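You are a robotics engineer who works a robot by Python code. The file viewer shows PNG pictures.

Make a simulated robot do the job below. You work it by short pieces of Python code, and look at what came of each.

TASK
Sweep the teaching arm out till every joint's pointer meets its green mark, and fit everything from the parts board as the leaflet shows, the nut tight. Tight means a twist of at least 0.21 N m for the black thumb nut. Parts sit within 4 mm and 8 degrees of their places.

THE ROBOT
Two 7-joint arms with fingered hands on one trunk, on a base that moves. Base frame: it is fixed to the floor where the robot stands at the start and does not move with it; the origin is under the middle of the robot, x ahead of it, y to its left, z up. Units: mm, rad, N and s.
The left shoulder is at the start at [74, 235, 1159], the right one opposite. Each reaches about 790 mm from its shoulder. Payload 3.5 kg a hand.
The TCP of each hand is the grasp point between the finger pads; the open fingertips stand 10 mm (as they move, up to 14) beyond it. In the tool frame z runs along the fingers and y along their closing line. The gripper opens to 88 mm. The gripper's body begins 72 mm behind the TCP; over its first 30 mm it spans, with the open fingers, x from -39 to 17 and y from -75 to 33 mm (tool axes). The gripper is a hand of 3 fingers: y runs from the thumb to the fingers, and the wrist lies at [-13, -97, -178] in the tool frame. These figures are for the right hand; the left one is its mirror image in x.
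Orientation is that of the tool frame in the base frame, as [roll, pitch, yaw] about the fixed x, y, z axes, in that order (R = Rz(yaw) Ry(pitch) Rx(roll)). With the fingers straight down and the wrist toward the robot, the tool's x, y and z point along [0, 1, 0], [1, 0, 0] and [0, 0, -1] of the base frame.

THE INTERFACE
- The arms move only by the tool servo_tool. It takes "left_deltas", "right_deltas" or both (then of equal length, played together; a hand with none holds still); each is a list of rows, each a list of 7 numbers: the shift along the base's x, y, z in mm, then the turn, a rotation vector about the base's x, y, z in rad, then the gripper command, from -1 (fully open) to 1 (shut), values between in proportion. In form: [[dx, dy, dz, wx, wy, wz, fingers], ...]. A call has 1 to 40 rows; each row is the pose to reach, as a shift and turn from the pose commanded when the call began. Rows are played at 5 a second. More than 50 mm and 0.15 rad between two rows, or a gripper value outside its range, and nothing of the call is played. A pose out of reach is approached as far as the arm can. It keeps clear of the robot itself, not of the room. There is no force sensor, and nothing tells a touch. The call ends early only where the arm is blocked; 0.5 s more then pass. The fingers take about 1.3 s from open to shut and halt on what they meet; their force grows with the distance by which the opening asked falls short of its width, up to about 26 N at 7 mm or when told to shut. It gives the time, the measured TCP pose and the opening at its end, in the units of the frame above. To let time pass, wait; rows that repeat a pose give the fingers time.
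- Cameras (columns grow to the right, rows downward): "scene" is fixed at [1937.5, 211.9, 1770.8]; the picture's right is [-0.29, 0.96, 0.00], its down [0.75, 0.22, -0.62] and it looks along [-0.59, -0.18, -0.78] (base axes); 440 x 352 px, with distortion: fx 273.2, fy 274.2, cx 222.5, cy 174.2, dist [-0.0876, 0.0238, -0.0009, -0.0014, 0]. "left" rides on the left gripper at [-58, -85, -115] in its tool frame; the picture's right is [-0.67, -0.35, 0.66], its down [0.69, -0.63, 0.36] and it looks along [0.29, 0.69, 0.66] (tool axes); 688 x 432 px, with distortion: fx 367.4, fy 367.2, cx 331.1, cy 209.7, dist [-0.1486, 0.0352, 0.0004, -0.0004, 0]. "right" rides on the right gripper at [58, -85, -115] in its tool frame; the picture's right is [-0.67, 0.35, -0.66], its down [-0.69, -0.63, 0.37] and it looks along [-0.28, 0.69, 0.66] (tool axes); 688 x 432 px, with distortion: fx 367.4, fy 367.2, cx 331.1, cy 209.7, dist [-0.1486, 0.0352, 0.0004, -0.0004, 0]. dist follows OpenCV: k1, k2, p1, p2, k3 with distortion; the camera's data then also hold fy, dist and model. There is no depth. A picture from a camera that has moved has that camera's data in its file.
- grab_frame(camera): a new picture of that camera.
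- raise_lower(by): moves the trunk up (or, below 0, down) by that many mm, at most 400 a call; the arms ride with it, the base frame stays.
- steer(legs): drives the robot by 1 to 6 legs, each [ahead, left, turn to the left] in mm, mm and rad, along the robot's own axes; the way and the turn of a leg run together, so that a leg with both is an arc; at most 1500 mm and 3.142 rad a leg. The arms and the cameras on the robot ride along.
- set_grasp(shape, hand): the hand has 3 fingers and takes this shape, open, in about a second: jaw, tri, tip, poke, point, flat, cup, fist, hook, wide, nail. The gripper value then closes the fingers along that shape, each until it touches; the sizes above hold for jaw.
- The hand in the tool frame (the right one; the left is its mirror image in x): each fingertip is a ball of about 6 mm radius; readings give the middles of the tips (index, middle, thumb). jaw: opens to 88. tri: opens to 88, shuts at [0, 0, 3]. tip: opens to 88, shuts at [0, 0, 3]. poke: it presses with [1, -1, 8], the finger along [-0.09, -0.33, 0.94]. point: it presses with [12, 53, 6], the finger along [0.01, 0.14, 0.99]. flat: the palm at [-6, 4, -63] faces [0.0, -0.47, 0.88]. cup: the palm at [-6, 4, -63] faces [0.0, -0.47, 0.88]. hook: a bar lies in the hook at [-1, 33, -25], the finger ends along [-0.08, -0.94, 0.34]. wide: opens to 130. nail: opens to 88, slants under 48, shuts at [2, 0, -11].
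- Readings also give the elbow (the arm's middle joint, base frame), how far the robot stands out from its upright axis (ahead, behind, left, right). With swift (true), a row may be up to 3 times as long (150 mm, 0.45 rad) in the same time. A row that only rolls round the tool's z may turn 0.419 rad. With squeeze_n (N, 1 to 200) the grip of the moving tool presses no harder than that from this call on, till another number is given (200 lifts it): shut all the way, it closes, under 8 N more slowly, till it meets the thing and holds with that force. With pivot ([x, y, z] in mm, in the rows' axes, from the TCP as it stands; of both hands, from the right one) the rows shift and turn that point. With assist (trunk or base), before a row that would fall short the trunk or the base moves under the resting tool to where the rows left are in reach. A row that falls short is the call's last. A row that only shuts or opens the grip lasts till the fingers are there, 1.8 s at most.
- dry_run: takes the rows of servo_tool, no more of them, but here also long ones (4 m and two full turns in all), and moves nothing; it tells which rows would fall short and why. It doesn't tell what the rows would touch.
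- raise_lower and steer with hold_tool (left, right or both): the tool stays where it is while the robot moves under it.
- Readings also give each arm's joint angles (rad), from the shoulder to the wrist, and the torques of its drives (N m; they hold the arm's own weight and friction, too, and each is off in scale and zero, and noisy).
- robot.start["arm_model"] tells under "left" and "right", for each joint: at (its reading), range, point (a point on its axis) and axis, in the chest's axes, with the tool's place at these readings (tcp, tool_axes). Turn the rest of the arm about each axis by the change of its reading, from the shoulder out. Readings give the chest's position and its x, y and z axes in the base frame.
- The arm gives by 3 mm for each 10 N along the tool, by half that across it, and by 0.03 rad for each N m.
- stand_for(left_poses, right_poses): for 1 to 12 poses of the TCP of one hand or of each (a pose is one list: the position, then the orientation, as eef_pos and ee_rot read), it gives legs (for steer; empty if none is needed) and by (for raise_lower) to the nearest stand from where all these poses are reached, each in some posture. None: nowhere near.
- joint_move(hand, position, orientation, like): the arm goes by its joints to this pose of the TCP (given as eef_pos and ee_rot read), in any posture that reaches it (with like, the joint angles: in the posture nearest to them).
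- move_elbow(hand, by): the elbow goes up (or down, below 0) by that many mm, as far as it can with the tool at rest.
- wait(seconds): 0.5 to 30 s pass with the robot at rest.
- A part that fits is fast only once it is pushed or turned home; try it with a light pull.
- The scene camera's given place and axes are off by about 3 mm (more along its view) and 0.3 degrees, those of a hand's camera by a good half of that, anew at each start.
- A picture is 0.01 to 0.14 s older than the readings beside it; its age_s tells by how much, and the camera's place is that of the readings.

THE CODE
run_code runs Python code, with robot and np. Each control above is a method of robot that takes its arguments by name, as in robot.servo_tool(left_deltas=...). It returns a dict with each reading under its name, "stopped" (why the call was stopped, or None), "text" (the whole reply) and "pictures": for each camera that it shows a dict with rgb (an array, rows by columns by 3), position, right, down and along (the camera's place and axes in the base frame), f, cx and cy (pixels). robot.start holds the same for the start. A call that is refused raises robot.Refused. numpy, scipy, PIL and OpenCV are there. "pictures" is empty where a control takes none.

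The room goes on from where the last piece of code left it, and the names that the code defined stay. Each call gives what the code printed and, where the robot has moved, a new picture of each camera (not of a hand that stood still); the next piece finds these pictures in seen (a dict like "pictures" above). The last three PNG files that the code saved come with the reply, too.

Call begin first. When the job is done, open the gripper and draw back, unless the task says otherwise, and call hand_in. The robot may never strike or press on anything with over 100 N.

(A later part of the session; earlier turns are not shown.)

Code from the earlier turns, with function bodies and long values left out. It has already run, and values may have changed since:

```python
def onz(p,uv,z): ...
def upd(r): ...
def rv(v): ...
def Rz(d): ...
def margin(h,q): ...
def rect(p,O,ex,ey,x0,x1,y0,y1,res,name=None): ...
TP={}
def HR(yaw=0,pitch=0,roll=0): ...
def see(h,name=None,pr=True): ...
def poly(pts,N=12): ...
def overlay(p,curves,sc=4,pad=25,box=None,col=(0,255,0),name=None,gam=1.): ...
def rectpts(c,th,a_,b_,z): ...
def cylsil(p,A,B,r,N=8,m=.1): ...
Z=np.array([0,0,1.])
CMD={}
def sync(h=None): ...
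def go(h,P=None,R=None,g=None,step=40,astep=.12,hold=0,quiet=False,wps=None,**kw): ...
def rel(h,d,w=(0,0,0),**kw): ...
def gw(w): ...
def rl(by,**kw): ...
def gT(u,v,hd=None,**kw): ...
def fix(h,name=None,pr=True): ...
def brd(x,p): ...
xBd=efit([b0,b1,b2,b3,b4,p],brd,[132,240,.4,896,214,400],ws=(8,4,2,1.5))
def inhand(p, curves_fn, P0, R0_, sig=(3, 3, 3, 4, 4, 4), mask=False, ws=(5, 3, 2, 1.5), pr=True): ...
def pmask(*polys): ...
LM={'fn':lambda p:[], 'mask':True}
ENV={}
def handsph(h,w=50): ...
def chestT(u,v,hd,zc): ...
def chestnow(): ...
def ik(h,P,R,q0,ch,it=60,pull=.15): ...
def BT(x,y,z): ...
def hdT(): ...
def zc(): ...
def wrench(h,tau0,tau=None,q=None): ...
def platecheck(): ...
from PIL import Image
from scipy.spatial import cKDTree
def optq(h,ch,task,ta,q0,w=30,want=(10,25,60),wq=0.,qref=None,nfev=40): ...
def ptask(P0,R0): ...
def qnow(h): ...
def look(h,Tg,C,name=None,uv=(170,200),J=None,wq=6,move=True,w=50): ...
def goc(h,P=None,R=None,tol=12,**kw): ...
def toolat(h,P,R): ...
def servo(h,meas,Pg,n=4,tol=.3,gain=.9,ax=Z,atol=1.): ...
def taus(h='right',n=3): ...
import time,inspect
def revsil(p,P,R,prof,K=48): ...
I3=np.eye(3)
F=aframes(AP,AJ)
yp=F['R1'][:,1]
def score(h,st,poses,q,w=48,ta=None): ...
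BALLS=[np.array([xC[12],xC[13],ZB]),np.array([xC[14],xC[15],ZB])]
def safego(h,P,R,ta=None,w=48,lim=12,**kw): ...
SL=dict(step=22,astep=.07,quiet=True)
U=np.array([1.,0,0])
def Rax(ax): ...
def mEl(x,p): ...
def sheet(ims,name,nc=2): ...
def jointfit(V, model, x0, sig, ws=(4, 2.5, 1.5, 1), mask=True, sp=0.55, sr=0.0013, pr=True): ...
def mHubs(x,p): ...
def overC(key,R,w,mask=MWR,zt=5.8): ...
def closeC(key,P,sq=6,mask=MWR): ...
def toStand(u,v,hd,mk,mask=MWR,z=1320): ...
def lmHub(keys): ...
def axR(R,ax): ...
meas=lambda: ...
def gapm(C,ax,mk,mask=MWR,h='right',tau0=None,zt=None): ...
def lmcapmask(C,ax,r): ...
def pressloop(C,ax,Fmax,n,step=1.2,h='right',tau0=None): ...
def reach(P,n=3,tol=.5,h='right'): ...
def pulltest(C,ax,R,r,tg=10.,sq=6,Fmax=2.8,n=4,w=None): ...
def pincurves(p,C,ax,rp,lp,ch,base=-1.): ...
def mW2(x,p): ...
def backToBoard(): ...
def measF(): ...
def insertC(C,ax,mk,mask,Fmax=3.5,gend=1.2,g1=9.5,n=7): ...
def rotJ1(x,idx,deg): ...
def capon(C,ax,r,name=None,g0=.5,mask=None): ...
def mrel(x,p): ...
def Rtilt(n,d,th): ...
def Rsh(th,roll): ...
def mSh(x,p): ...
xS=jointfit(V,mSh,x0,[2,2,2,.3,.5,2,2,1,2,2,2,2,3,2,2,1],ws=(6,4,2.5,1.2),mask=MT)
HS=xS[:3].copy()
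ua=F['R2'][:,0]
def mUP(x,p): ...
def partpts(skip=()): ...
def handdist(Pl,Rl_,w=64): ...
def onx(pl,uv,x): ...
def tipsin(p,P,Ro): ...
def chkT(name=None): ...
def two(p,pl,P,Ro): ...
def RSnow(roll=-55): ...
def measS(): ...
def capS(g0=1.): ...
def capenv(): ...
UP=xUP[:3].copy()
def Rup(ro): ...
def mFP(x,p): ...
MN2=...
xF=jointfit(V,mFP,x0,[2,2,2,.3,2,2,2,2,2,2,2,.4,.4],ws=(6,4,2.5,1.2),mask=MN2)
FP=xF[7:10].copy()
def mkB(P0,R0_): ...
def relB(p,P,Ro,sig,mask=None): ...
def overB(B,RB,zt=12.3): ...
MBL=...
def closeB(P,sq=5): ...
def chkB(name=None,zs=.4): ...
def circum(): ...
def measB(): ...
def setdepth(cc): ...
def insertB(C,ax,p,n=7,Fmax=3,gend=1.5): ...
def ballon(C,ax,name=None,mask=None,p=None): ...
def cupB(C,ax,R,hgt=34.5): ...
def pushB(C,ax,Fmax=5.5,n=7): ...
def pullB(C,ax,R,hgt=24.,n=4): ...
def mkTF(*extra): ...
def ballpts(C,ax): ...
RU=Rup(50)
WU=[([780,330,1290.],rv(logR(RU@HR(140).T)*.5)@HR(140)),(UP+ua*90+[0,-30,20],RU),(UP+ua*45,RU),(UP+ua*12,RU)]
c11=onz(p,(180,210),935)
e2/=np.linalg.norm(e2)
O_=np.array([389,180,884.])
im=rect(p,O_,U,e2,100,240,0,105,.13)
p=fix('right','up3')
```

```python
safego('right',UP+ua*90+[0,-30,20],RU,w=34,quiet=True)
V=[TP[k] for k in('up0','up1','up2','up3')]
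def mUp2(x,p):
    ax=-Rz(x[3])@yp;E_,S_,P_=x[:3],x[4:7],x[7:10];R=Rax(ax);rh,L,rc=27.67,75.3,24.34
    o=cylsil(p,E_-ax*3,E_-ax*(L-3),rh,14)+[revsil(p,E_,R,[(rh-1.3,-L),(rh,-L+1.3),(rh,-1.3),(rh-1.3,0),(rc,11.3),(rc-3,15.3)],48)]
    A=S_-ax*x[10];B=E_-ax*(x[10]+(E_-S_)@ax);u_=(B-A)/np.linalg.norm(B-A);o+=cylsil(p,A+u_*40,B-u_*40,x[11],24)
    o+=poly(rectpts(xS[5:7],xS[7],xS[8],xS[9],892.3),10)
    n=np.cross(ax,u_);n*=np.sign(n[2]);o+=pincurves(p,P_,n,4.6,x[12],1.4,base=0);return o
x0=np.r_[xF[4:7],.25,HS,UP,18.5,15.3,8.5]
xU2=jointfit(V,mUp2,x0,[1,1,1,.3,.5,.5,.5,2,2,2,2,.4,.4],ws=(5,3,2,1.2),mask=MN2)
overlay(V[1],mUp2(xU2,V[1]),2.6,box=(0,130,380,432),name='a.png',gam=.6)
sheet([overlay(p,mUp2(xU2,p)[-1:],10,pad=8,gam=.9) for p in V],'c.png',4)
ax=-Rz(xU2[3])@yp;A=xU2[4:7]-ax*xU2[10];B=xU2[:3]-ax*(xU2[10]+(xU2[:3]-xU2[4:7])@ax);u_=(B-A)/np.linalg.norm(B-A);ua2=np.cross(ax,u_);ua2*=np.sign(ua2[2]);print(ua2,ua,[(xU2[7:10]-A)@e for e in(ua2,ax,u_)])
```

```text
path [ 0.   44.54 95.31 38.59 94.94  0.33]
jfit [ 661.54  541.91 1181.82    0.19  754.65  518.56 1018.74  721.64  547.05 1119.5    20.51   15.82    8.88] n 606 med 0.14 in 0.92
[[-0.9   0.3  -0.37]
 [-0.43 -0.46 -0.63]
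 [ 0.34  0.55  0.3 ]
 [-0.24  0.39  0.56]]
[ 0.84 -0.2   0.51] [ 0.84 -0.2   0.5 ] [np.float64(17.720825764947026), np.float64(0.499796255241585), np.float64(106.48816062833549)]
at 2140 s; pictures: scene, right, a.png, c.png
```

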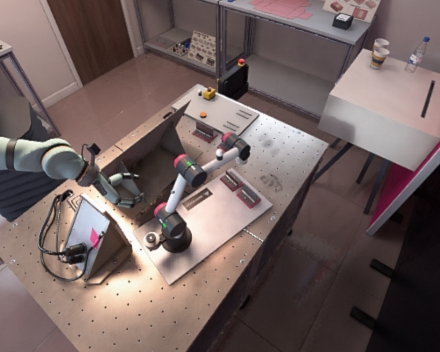

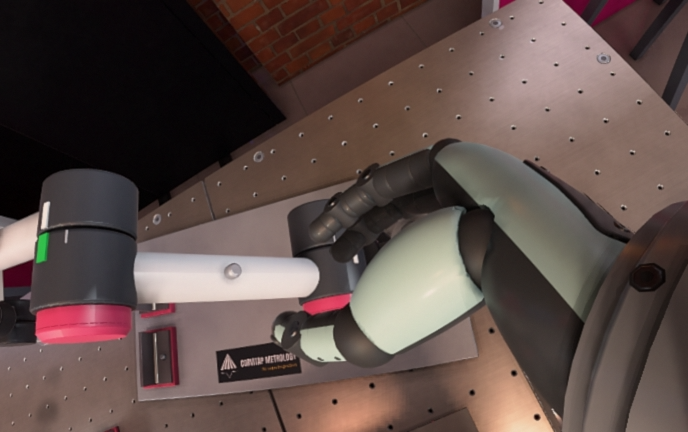

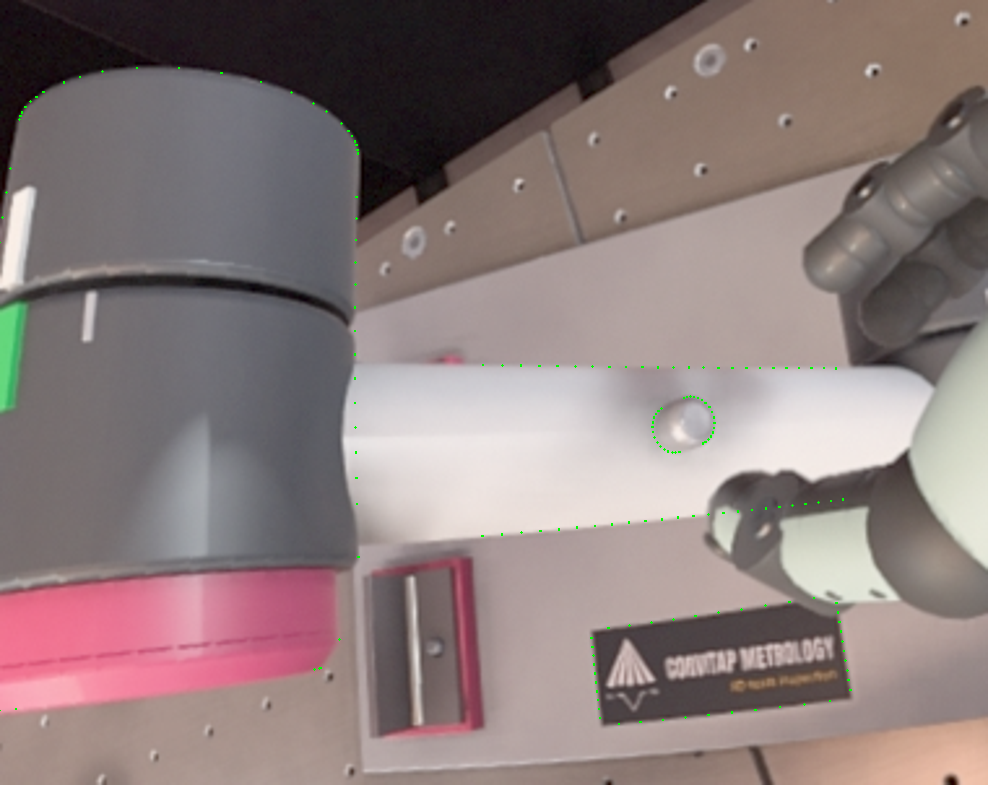

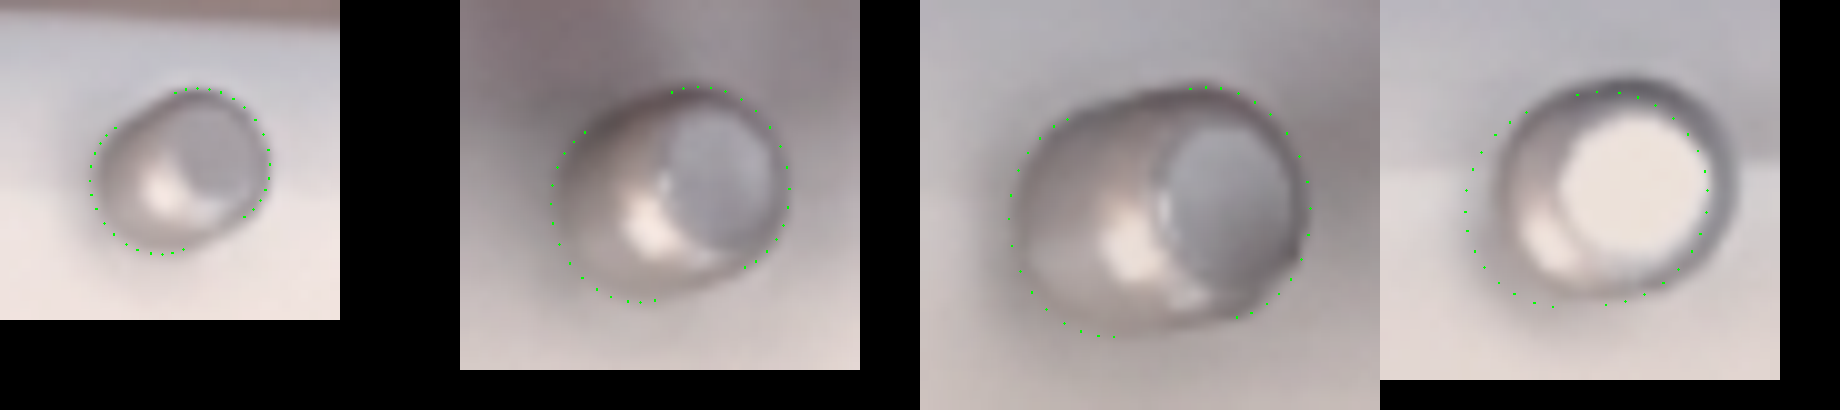

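```python
def upin(x):
    ax=-Rz(x[3])@yp;A=x[4:7]-ax*x[10];B=x[:3]-ax*(x[10]+(x[:3]-x[4:7])@ax);u_=(B-A)/np.linalg.norm(B-A);n=np.cross(ax,u_);n*=np.sign(n[2]);return A+n*(x[11]+x[7])+ax*x[8]+u_*x[9],n
def mUp3(x,p):
    y=x.copy();y[7:10]=upin(x)[0];return mUp2(y,p)
x0=xU2.copy();x0[7:10]=[-.4,0,105];x0[12]=8.6
xU3=jointfit(V,mUp3,x0,[1,1,1,.3,.5,.5,.5,.3,.3,1.5,1,.3,.3],ws=(2.5,2,1.2),mask=MN2)
sheet([overlay(p,mUp3(xU3,p)[-1:],10,pad=8,gam=.9) for p in V],'c.png',4);UP,ua=upin(xU3);print(UP,ua)
LM['fn']=lambda p:[]
safego('right',*WU[0],w=34,quiet=True);goc('right',BT(450,-270,zc()-10),HR(hdT()-15),quiet=True)
gT(800,-420,150);gT(130,-420,90);gT(100,-335,90);rl(1260-zc());sync();print(qnow('right'))
```

```text
jfit [ 661.72  541.82 1181.97    0.2   754.64  518.57 1018.74   -0.52   -0.01  105.08   20.52   15.81    9.21] n 610 med 0.15 in 0.93
[[-0.48  0.06 -0.37]
 [-0.25 -0.47 -0.58]
 [ 0.4   0.6   0.32]
 [-0.52  0.44  0.64]]
[ 720.53  547.85 1117.11] [ 0.84 -0.2   0.51]
path [  0.   103.91 159.24 107.37 167.29   0.35]
base [1272.1, -983.9, 2.259] None t 2147.4
  T [ 800.21 -418.14] 149.9
base [643.3, -750.7, 1.24] None t 2153.5
  T [ 129.56 -419.92] 91.5
base [649.0, -660.1, 1.217] None t 2155.6
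  T [ 103.17 -333.06] 90.2
chest [ 102.39 -348.09 1260.8 ] 2.4 [-334.0, 121.0] [509.0, 251.0, 531.0, 552.0] None [-138.46  115.63 1343.8 ] [ 373.86  117.68 1249.1 ]
[ 1.59  1.47 -1.07  2.09  1.98 -1.88  1.85]
at 2157 s; pictures: scene, right, left, c.png
```

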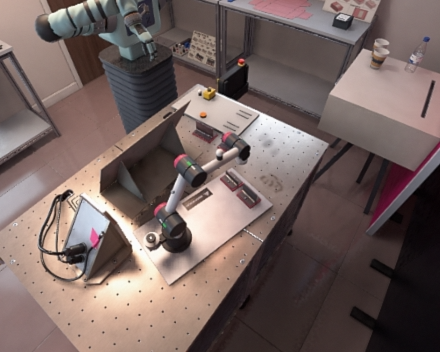

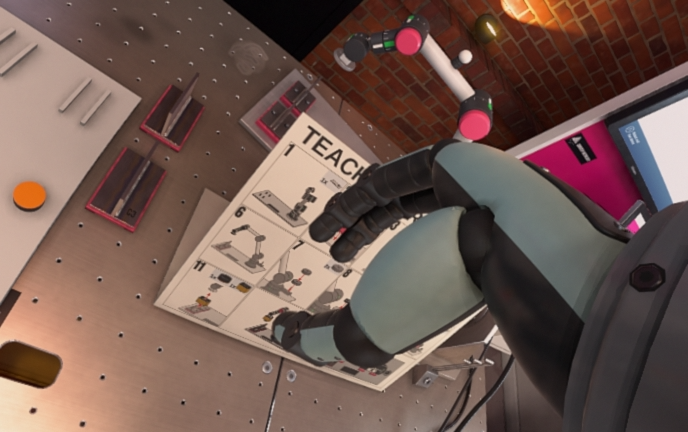

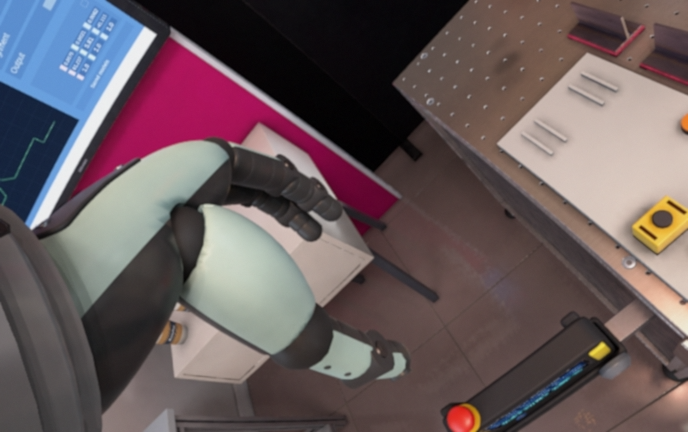

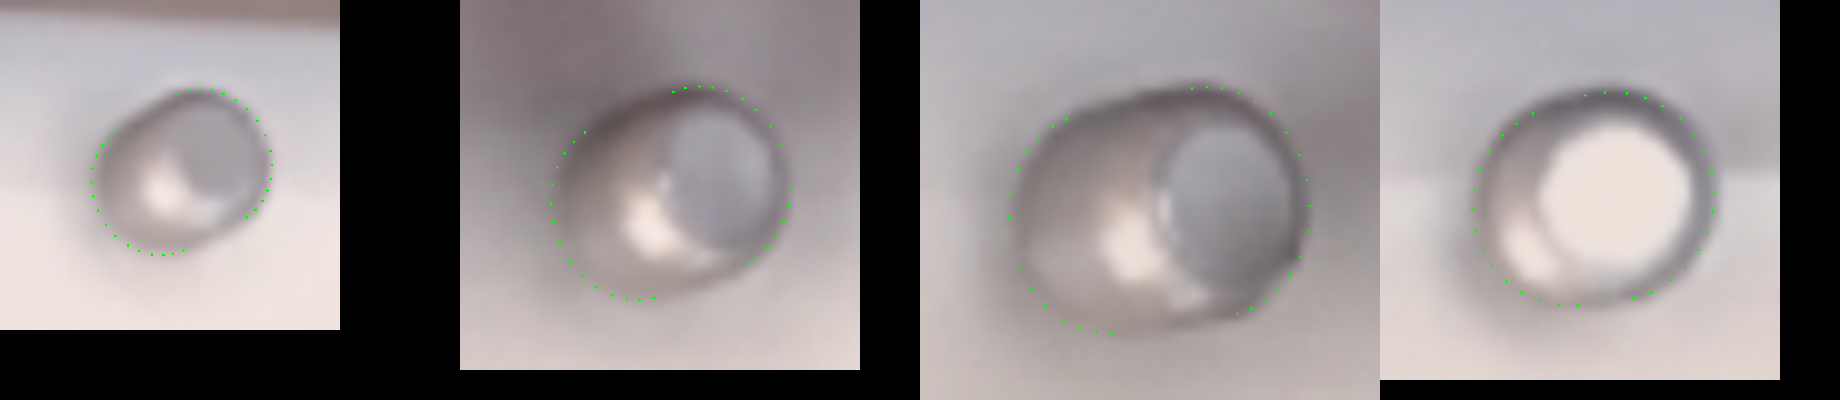

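```python
PP=cKDTree(partpts(skip=(0,1)));B=BALLS[0];hs=handsph('right',36)
for y in(135,150,165,180,30,15):
    R=HR(y);X=B+Z*13+hs[:,:3]@R.T;q,e=ik('right',B+Z*13,R,qnow('right'),chestnow());print(y,(PP.query(X)[0]-hs[:,3]).min().round(),q,round(e*300))
LM['fn']=lambda p:brd(xBd,p);LM['mask']=True;RB=HR(160)
safego('right',B+Z*130,RB,w=36,lim=25,g=gw(36),quiet=True);p=fix('right');goc('right',B+Z*50,RB,step=25,quiet=True);p=fix('right')
P,Ro=inhand(p,mkB(0,0),B,I3,sig=(2,2,.3,.01,.01,.01),mask=MN2)
```

```text
135 -3.0 [ 0.89  0.51 -1.14  1.76  0.96 -1.23  0.95] 0
150 0.0 [ 0.93  0.54 -1.15  1.7   1.16 -1.07  0.54] 0
165 6.0 [ 0.95  0.53 -1.12  1.61  1.43 -1.05  0.1 ] 0
180 12.0 [ 0.99  0.51 -1.12  1.49  1.71 -1.1  -0.3 ] 0
30 9.0 [ 1.99 -0.17 -2.37  1.27  2.31 -1.28  2.98] 0
15 16.0 [ 2.01 -0.27 -2.51  1.11  2.69 -1.34  2.98] 0
path [  0.   119.34 239.83 447.16 459.88   0.32]
loc n 3 63 tcp [  79.41  102.12 1023.18] d [-0.51  2.12  1.59] [0.02 0.02 0.01]
loc n 3 44 tcp [ 81.94 102.74 946.49] d [-1.    1.76  1.54] [-0.04  0.01  0.07]
fit [-0.01  0.03  0.12 -0.    0.   -0.  ] n 62 med 0.11 in 0.97
at 2162 s; pictures: scene, right
```

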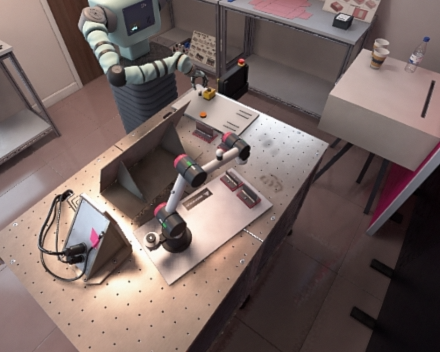

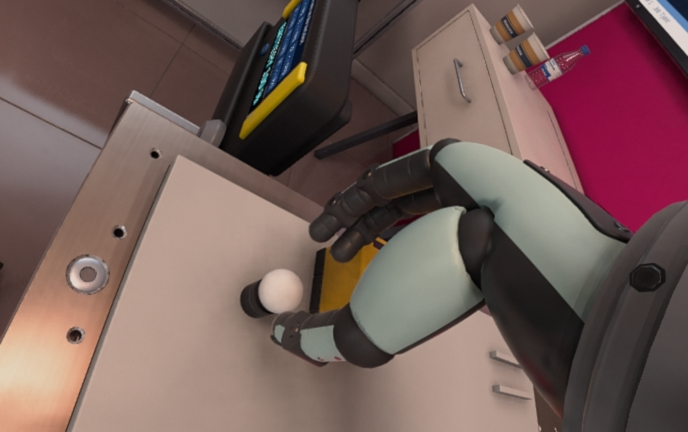

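```python
RB=HR(182);goc('right',B+Z*50,RB,quiet=True);P=overB(P,RB,zt=13.6);p=closeB(P)
```

```text
ball in tool [-0.45 -1.   19.17] [-0.  0. -1.] tips r [25.26 24.84 22.26] h [15.91 16.16 17.1 ]
ball in tool [ 0.11 -0.2  12.97] [-0.  0. -1.] tips r [24.36 24.27 23.02] h [ 9.7   9.94 10.92]
ball in tool [ 0.51 -0.16 13.85] [-0.  0. -1.] tips r [24.21 24.34 23.07] h [10.57 10.82 11.81]
r t 2167.1 [ 82.64 100.5  908.7 ] err [ 0.9 -1.5 -0.7] [-0.  0.  0.] w 12.9 q [ 1.01  0.52 -1.15  1.49  1.75 -1.09 -0.35]
ball in tool [-1.3  -0.8  15.32] [-0.01  0.01 -1.  ] tips r [12.36 12.01 14.4 ] h [12.39 12.67 13.7 ]
[[6.9, 8.4, 2.9], [-6.7, 10.1, 2.8], [0.2, -15.0, 1.5]]
at 2168 s; pictures: scene, right, a.png
```

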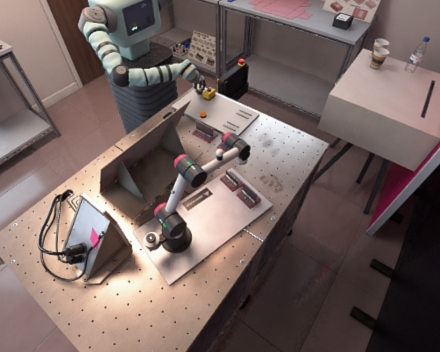

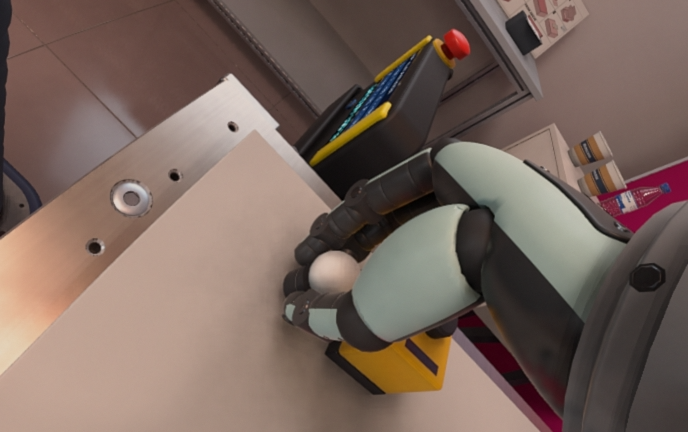

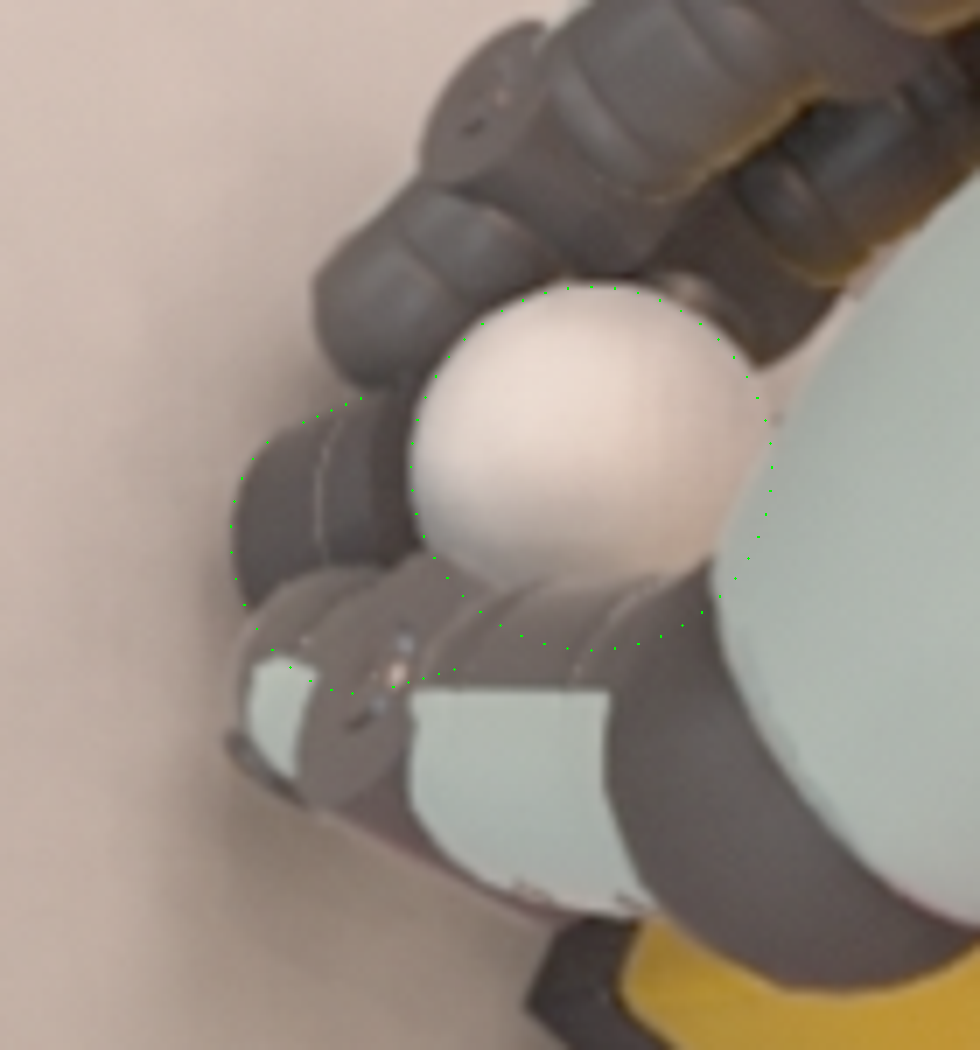

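```python
TIPS=[p['tips']];LM['fn']=lambda p:[]
goc('right',CMD['right'][0]+[0,0,90],step=25,quiet=True);measB();goc('right',[200,100,1130.],HR(110),step=30,astep=.09,quiet=True);rl(1330-zc());sync();goc('right',BT(450,-270,zc()-10),HR(hdT()-15),step=30,astep=.09,quiet=True);measB()
gT(300,-430,135);gT(910,-410,155);gT(910,-315,155);measB();setdepth(circum())
RU=Rup(50)
safego('right',*WU[0],w=20,step=30,astep=.09,quiet=True);measB();safego('right',*WU[1],w=20,step=30,astep=.09,quiet=True)
LM['fn']=lambda p:mUp3(xU3,p)[:-1];LM['mask']=MN2|pmask([(275,255),(330,230),(360,300),(280,300)])
p,P,Ro=measB();CMD['right']=p['ttrue'];Pt,Rt=toolat('right',UP+ua*35,axR(RU,ua));safego('right',Pt,Rt,w=20,**SL);p,P,Ro=measB();TIPS=TIPS[-3:];setdepth(circum())
CMD['right']=p['ttrue'];Pt,Rt=toolat('right',UP+ua*17,axR(RU,ua));goc('right',Pt,Rt,step=8,hold=1,quiet=True)
p,P,Ro=servo('right',measB,UP+ua*14,n=2,ax=ua,tol=.4,atol=3);setdepth(circum())
overlay(p,p['curves']+mUp3(xU3,p),7,box=(250,210,390,360),gam=.6,name='a.png')
```

```text
ball in hand [-2.06 -0.85 15.32] [ 0.01  0.04 -1.  ] 11.9
chest [ 101.09 -356.9  1329.7 ] 0.6 [-403.0, 52.0] [510.0, 251.0, 529.0, 486.0] None [-139.    115.64 1411.1 ] [ 201.78   99.36 1198.1 ]
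  ball in hand [-2.69 -0.52 15.32] [ 0.01  0.02 -1.  ] 11.8
base [797.8, -819.3, 2.011] None t 2180.6
  T [ 298.3  -430.07] 135.7
base [1388.8, -1006.3, 2.37] None t 2185.4
  T [ 917.37 -398.25] 156.3
base [1415.5, -931.4, 2.342] None t 2187.4
  T [ 916.14 -318.74] 154.7
  ball in hand [-2.7  -0.52 15.31] [ 0.02  0.04 -1.  ] 11.9
  tips [[7.2, 7.7, 3.1], [-7.6, 10.9, 2.9], [-0.4, -15.0, 2.0]] centre [-2.62 -1.65] r 13.50559131853856
  depth fixed [-2.14 -1.29 14.14]
path [  0.   127.52 266.09 214.2  250.8    0.39]
  ball in hand [-2.39 -1.22 14.14] [ 0.02  0.02 -1.  ] 11.9
path [  0.    93.74 149.96  96.4  158.67   0.42]
  ball in hand [-2.79 -1.01 14.14] [ 0.01  0.02 -1.  ] 11.7
path [  0.    87.78 121.53  39.46  99.84   0.6 ]
  ball in hand [-2.5  -1.34 14.14] [-0.02  0.05 -1.  ] 11.8
  tips [[7.2, 7.2, 2.8], [-7.7, 11.1, 2.8], [-0.1, -14.3, 1.8]] centre [-3.02 -1.34] r 13.288288330738734
  depth fixed [-2.68 -1.09 14.51]
  ball in hand [-2.93 -1.27 14.51] [ 0.03  0.03 -1.  ] 9.7
   off [ 2.53 -0.23  2.11] tilt 2.8
  ball in hand [-3.13 -1.   14.51] [ 0.04  0.03 -1.  ] 11.0
   off [-0.41  0.64 -1.18] tilt 0.8
  ball in hand [-3.13 -0.97 14.51] [ 0.04  0.02 -1.  ] 10.9
   off [ 0.8  -0.52  0.41] tilt 0.9
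  tips [[7.5, 6.9, 3.3], [-7.4, 11.2, 2.8], [-0.0, -14.2, 2.0]] centre [-2.98 -1.27] r 13.292082609862454
  depth fixed [-2.94 -1.23 14.11]
at 2198 s; pictures: scene, right, left, a.png
```

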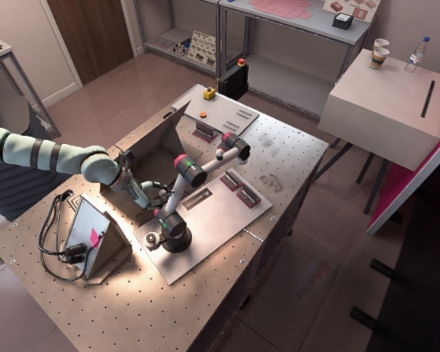

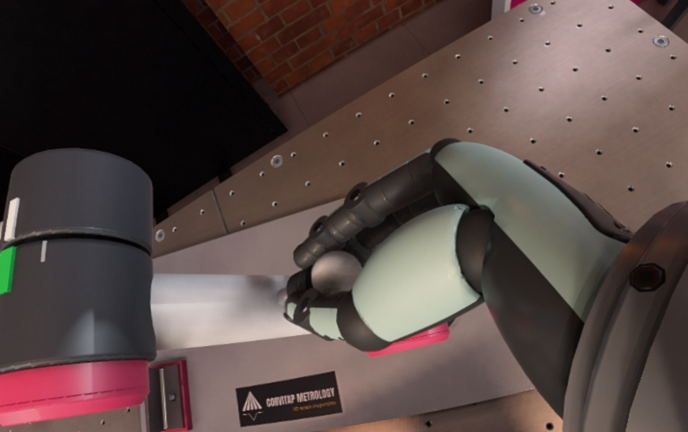

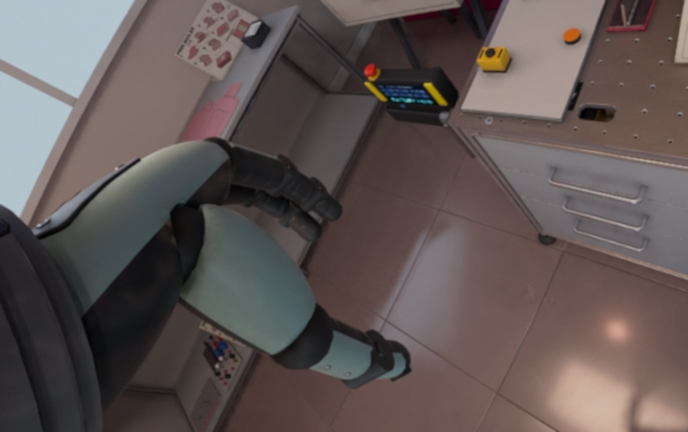

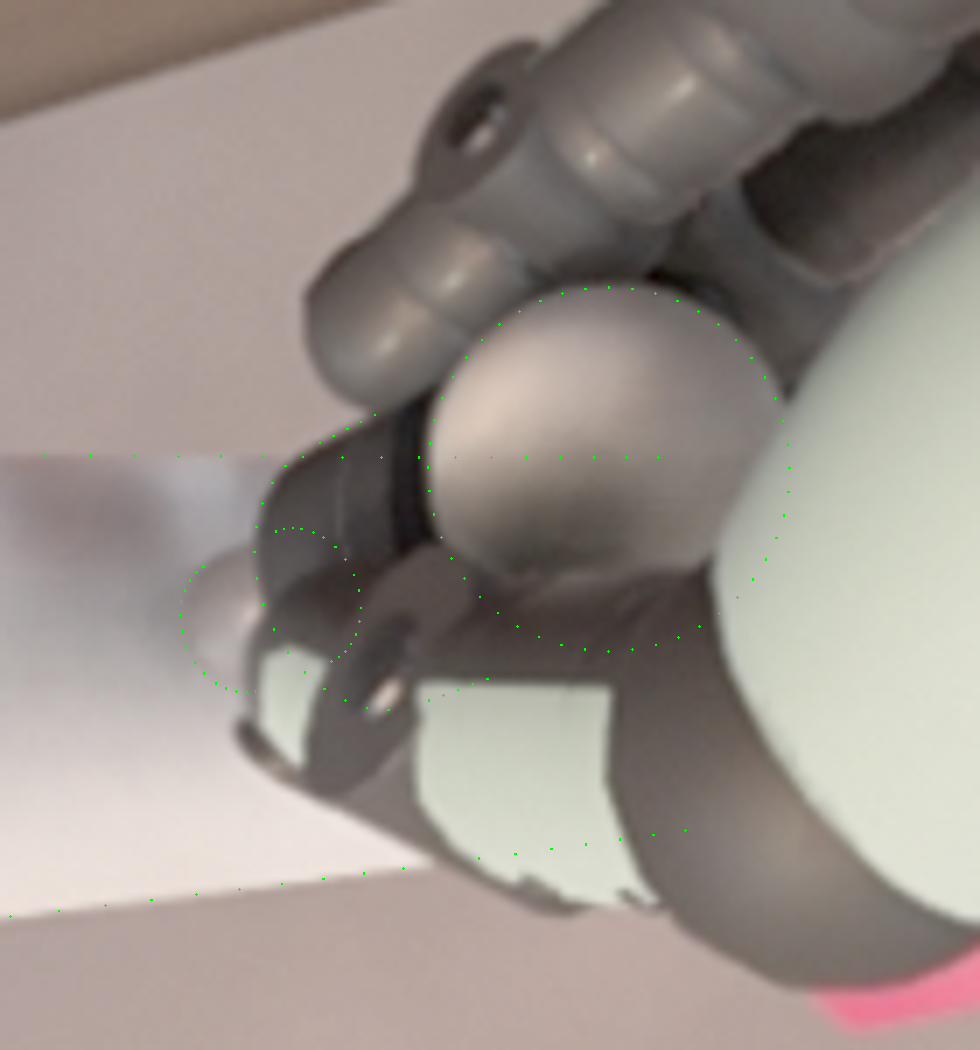

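```python
p,P,Ro=servo('right',measB,UP+ua*11.5,n=3,ax=ua,tol=.45,atol=3);tau0=taus('right',2)[0]
p=insertB(UP,ua,p,n=7,Fmax=3,gend=1.6)
overlay(p,p['curves']+mUp3(xU3,p),7,box=(250,210,390,360),gam=.6,name='a.png')
```

```text
ball in hand [-2.97 -1.23 14.11] [ 0.04  0.02 -1.  ] 10.9
   off [ 3.07 -1.18  2.11] tilt 1.0
  ball in hand [-2.98 -1.23 14.11] [ 0.04  0.02 -1.  ] 10.9
   off [-0.62  0.53 -0.17] tilt 1.0
  ball in hand [-2.98 -1.21 14.11] [ 0.04  0.02 -1.  ] 10.9
    gap 9.2 [ 0.2  0.6 -0.1] F -0.7 [ 0.2 -0.7  0.6]
  ball in hand [-2.8  -1.07 14.11] [ 0.04  0.02 -1.  ] 10.7
    gap 6.7 [ 0.3  0.5 -0.3] F 1.4 [-1.1  1.2 -0.6]
  ball in hand [-2.89 -0.61 14.11] [ 0.05 -0.   -1.  ] 10.7
    gap 5.9 [ 0.2 -0.1 -0.4] F -1.0 [ 0.1 -1.9  1. ]
  ball in hand [-2.9  -0.76 14.12] [ 0.04  0.   -1.  ] 10.7
    gap 3.3 [ 0.5  0.  -0.7] F -0.2 [-0.1 -0.6  0.4]
  ball in hand [-3.52 -0.82 14.11] [ 0.07  0.01 -1.  ] 10.7
    gap 1.7 [ 0.4  0.1 -0.7] F -1.5 [ 0.6 -1.6  1.4]
  ball in hand [-3.29 -0.96 14.11] [ 0.05  0.01 -1.  ] 10.6
    gap -0.1 [ 0.4  0.1 -0.6] F -2.0 [ 0.9 -2.   1.8]
at 2208 s; pictures: scene, right, a.png
```

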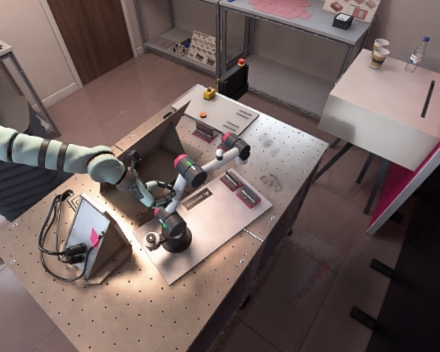

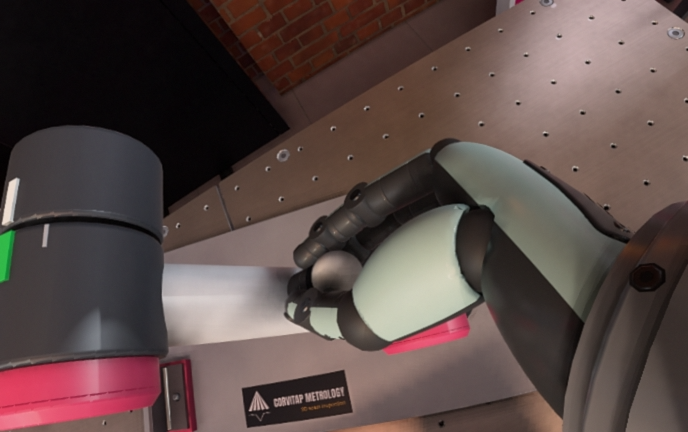

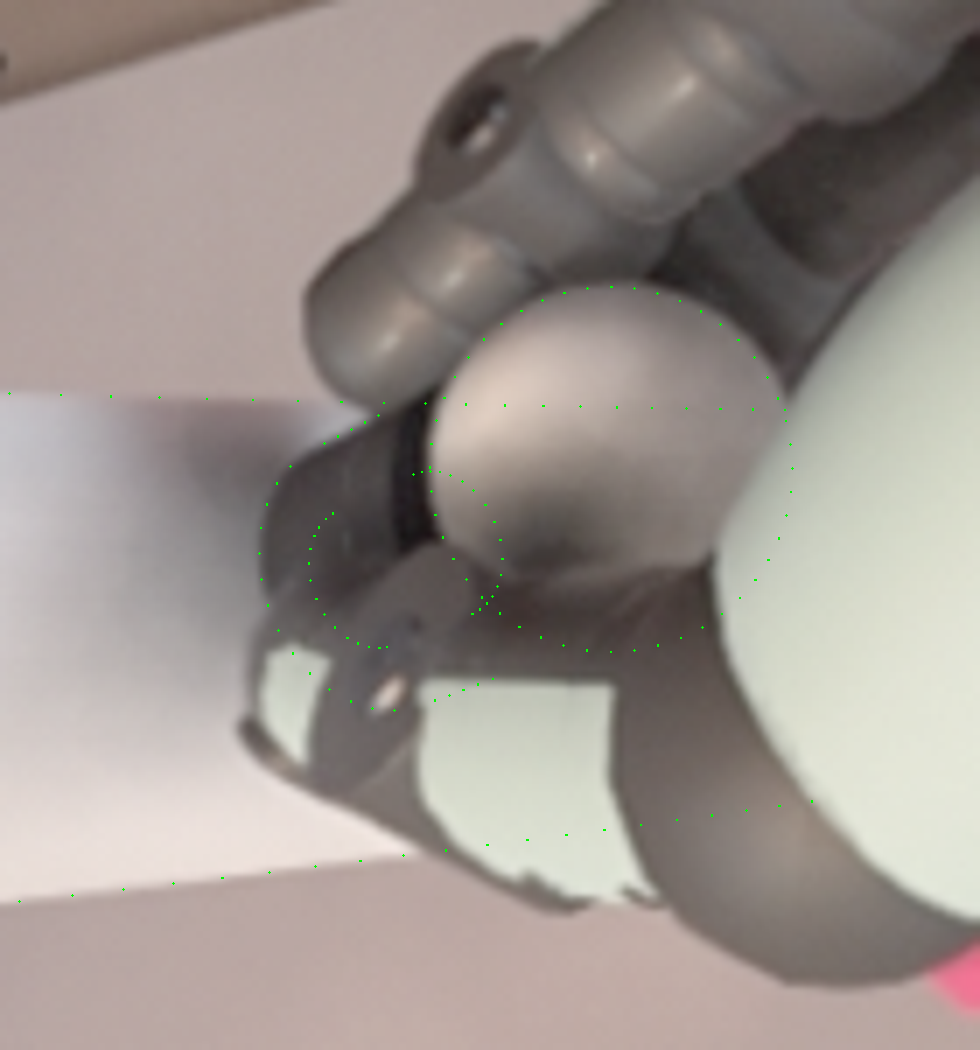

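```python
tau0=taus('right',3)[0]
for i in range(6):
    rel('right',-ua*1.1,step=1,hold=1,quiet=True);Fv=wrench('right',tau0,taus('right',2)[0])[0];p,x,cb=ballon(UP,ua,mask=MBL);print('   F %.1f'%(Fv@-ua),Fv.round(1))
    if Fv@-ua>4.5: break
go('right',g=gw(36),hold=2,quiet=True);rel('right',ua*35,step=7,quiet=True);LM['mask']=MN2|pmask([(240,255),(330,230),(360,330),(240,330)]);upd(robot.wait(seconds=2));p,x,cb=ballon(UP,ua);print(ua)
overlay(p,p['curves'],7,box=(210,230,350,370),gam=.6,name='a.png')
```

```text
ball gap 0.4 lat [ 0.1 -0.1] tilt 2.0 axis [ 0.82 -0.19  0.54] inl 17 | tool gap 13.0
   F 0.9 [-1.1 -0.2  0. ]
ball gap 0.8 lat [0.  0.1] tilt 0.8 axis [ 0.83 -0.2   0.52] inl 16 | tool gap 12.4
   F 2.0 [-2.7 -0.7  0.4]
ball gap 0.8 lat [0.  0.1] tilt 0.8 axis [ 0.83 -0.21  0.52] inl 15 | tool gap 12.1
   F 2.4 [-2.9 -2.9 -1. ]
ball gap 0.9 lat [0.  0.1] tilt 1.0 axis [ 0.83 -0.21  0.52] inl 15 | tool gap 11.9
   F 4.0 [-4.7 -0.5 -0.4]
ball gap 0.8 lat [0.1 0.1] tilt 1.0 axis [ 0.83 -0.21  0.52] inl 15 | tool gap 9.5
   F 4.9 [-4.3 -0.4 -2.7]
ball gap 1.0 lat [-0.   0.2] tilt 1.0 axis [ 0.83 -0.2   0.52] inl 47 | tool gap 43.4
[ 0.84 -0.2   0.51]
at 2223 s; pictures: scene, right, a.png
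```

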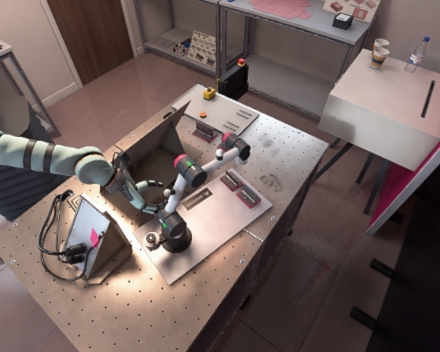

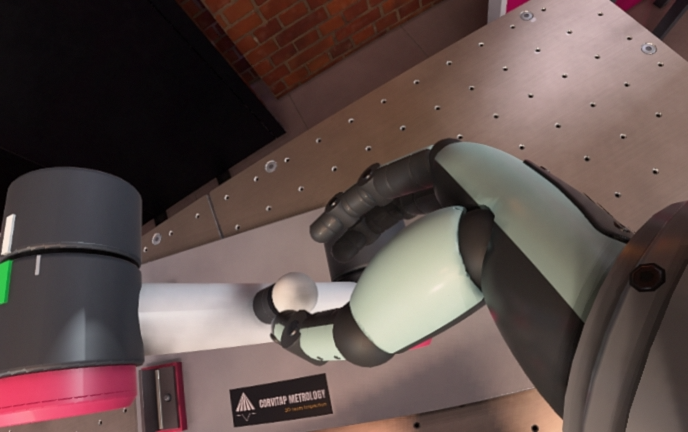

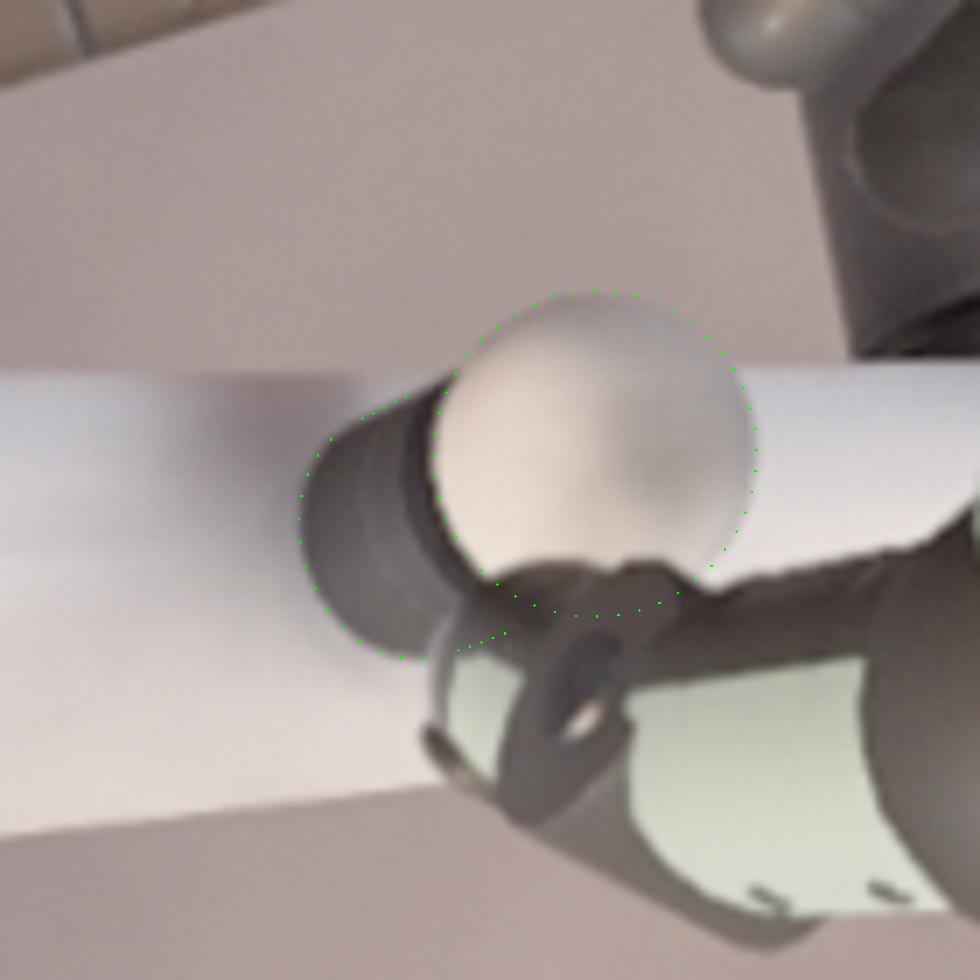

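```python
rel('right',ua*25,step=10,quiet=True);TF=mkTF(ballpts(FP,Z),ballpts(UP,ua));LM['fn']=lambda p:[];LM['mask']=True
safego('right',*WU[1],w=36,quiet=True);safego('right',*WU[0],w=36,quiet=True);goc('right',BT(450,-270,zc()-10),HR(hdT()-15),quiet=True)
FL0=F['W6']+F['R6'][:,2]*36+[-1,-2,-3];print(FL0)
def Rsen(t): return Rtilt(Z,-yp,90-t)
RF=Rsen(12);print(RF@[-13,-97,-178],RF@[58,-85,-115])
for st in[(300,-260,180,1250),(380,-260,180,1250),(300,-315,155,1250),(220,-315,155,1250),(140,-315,155,1250),(200,-335,130,1200),(100,-335,120,1200),(300,-260,180,1180)]:
    for q0 in(np.array([1.,1.,-1.2,1.2,.5,-.8,2.]),):
        o=score('right',st,[(FL0-Z*50-yp*70,RF),(FL0-Z*50,RF),(FL0-Z*20,RF)],q0,w=53);print(st,['e%.0f m%.2f c%.0f'%a[:3] for a in o],o[2][4])
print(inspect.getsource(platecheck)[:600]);print({k:(v.min(0),v.max(0)) for k,v in ENV.items()})
```

```text
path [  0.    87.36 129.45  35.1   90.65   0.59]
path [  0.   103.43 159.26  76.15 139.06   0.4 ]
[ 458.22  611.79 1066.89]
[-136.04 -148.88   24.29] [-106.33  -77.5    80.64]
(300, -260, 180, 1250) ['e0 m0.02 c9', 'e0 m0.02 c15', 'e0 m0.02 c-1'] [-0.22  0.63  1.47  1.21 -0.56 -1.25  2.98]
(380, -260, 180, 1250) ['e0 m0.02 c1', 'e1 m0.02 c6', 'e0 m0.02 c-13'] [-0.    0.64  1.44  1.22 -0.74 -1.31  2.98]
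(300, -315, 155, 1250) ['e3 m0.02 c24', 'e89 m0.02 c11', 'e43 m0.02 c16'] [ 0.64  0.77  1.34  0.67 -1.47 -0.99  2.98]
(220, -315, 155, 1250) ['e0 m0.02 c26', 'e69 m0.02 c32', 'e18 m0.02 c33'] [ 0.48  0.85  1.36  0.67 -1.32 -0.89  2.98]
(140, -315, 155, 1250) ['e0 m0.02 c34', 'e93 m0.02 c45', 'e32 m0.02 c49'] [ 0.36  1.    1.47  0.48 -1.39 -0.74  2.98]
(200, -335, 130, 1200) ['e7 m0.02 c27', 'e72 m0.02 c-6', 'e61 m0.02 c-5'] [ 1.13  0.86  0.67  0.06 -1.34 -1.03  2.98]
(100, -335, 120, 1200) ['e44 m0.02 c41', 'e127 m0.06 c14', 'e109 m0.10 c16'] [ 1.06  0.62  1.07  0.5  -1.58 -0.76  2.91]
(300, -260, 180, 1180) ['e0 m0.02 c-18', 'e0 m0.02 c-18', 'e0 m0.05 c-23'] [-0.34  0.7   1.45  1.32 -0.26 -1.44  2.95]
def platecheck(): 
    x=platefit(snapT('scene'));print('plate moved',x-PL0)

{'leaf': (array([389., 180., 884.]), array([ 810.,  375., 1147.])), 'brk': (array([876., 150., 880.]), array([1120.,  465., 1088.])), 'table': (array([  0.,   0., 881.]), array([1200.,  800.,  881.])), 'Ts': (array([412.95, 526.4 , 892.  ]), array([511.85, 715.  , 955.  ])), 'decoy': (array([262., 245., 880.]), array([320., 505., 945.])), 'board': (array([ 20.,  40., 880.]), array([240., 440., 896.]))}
at 2230 s; pictures: scene, right
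```

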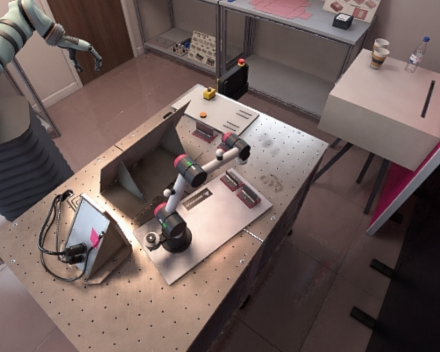

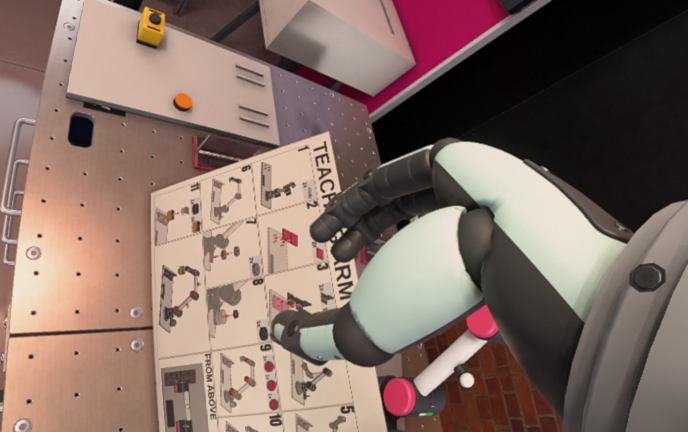

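```python
seeds=[np.array(s,float) for s in([1.2,1.3,-1.6,1.1,1.5,-1.,0],[1.2,1.3,-1.6,1.1,.3,-.5,1.2],[1.2,1.3,-1.6,1.1,2.5,-.5,-1.],[.5,1.7,-1.5,1.2,-1,.6,2.],[1.2,1.3,-1.6,1.1,1.5,.8,-2.],[1.2,1.3,-1.6,1.1,-1.5,.8,1.])]
res=[];t0=time.time()
for st in[(u,v,hd,z) for u,v,hd in((200,-260,180),(300,-260,180),(400,-260,180),(500,-260,180),(150,-315,155),(250,-315,155),(350,-315,155),(100,-340,135)) for z in(1200,1300)]:
  ch=chestT(*st)
  for t in(12,30):
    R=Rsen(t);P=FL0-Z*45
    for q0 in seeds:
        q1,e=ik('right',P,R,q0,ch,it=30,pull=0)
        if e*300>4: continue
        o=optq('right',ch,ptask(P,R),TF,q1,w=53,want=(5,35,60),nfev=8)
        if o['t']<2: res.append((min(o['env'])+min(margin('right',o['q']),.5)*60,st,t,o))
res.sort(key=lambda a:-a[0])
for a in res[:22]: print(a[1:3],a[3]['env'],a[3]['arm'],a[3]['q'],round(margin('right',a[3]['q']),2))
print(time.time()-t0)
```

```text
((200, -260, 180, 1200), 30) (62, 86) (23, 29) [-0.12  1.8  -2.06  1.07 -1.46  0.3   0.35] 0.51
((200, -260, 180, 1300), 30) (62, 77) (23, 29) [-0.15  1.56 -1.96  0.88 -1.64  0.49  0.44] 0.61
((200, -260, 180, 1300), 30) (62, 73) (23, 29) [-0.33  1.58 -1.65  0.88  1.64 -0.57 -2.43] 0.57
((300, -260, 180, 1200), 30) (62, 60) (23, 29) [ 0.14  1.96 -1.91  1.23 -1.84  0.71  0.3 ] 0.6
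((300, -260, 180, 1200), 30) (62, 60) (23, 29) [ 0.15  1.96 -1.92  1.23  1.66 -0.71 -2.48] 0.52
((300, -260, 180, 1300), 30) (62, 60) (23, 29) [ 0.16  1.68 -1.97  1.03 -1.88  0.79  0.38] 0.6
((300, -260, 180, 1300), 30) (62, 59) (23, 29) [ 0.15  1.68 -1.95  1.03  1.66 -0.79 -2.35] 0.62
((300, -260, 180, 1300), 30) (62, 63) (23, 29) [ 0.32  1.65 -2.2   1.03  1.72 -0.73 -2.36] 0.36
((200, -260, 180, 1200), 30) (62, 80) (23, 29) [-0.81  1.8  -1.24  1.08  1.72 -0.41 -2.57] 0.34
((200, -260, 180, 1200), 12) (52, 52) (35, 45) [-0.07  1.71 -2.06  1.1  -2.17  0.62  1.1 ] 0.5
((200, -260, 180, 1300), 12) (52, 52) (35, 45) [-0.09  1.42 -2.06  0.81 -2.02  0.74  0.94] 0.51
((300, -260, 180, 1300), 30) (62, 64) (23, 29) [ 0.34  1.65 -2.25  1.02  1.73 -0.72 -2.36] 0.32
((300, -260, 180, 1300), 12) (51, 47) (35, 45) [ 0.09  0.64  1.88  0.97  1.39  0.8  -0.55] 0.69
((300, -260, 180, 1200), 12) (51, 52) (35, 45) [ 0.38  1.85 -2.16  1.24 -2.28  0.95  0.8 ] 0.41
((300, -260, 180, 1200), 30) (62, 58) (23, 29) [ 0.57  1.97 -2.3   1.21 -1.89  0.72  0.29] 0.26
((200, -260, 180, 1300), 30) (62, 82) (23, 29) [ 0.06  1.5  -2.38  0.87  1.98 -0.36 -2.54] 0.19
((200, -260, 180, 1300), 30) (62, 82) (23, 29) [ 0.06  1.5  -2.38  0.87  1.99 -0.36 -2.54] 0.18
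((200, -260, 180, 1300), 30) (62, 82) (23, 29) [ 0.08  1.49 -2.43  0.87 -1.29  0.35  0.4 ] 0.14
((200, -260, 180, 1200), 30) (62, 89) (23, 29) [ 0.16  1.76 -2.44  1.06 -1.28  0.23  0.29] 0.13
((200, -260, 180, 1200), 30) (62, 89) (23, 29) [ 0.17  1.76 -2.44  1.06  1.98 -0.23 -2.73] 0.13
((200, -260, 180, 1200), 30) (62, 89) (23, 29) [ 0.17  1.76 -2.44  1.06  1.98 -0.23 -2.73] 0.12
((200, -260, 180, 1200), 30) (62, 89) (23, 29) [ 0.17  1.76 -2.44  1.06 -1.28  0.23  0.29] 0.12
18.58996057510376
at 2230 s; pictures: none, as the robot has not moved
```

```python
sheet([Image.fromarray(TP[k]['rgb']).resize((516,324)) for k in('f0','f1','f2','f3','f4','f5','m0','m1','m2','m3','m4','m5')],'a.png',3)
print([(k,TP[k]['position'].round()) for k in('f0','f1','f2','f3','f4','f5','m0','m1','m2','m3','m4','m5')])
```

```text
[('f0', array([-299., -914., 1512.])), ('f1', array([-296., -594., 1509.])), ('f2', array([1343., -528., 1511.])), ('f3', array([1202., -240., 1509.])), ('f4', array([1893.,  -57., 1511.])), ('f5', array([1575., -100., 1510.])), ('m0', array([ 272.,  639., 1363.])), ('m1', array([ 321.,  371., 1337.])), ('m2', array([ 247.,  578., 1339.])), ('m3', array([ 321.,  372., 1338.])), ('m4', array([ 258.,  751., 1123.])), ('m5', array([ 232.,  616., 1054.]))]
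at 2230 s; pictures: a.png
```

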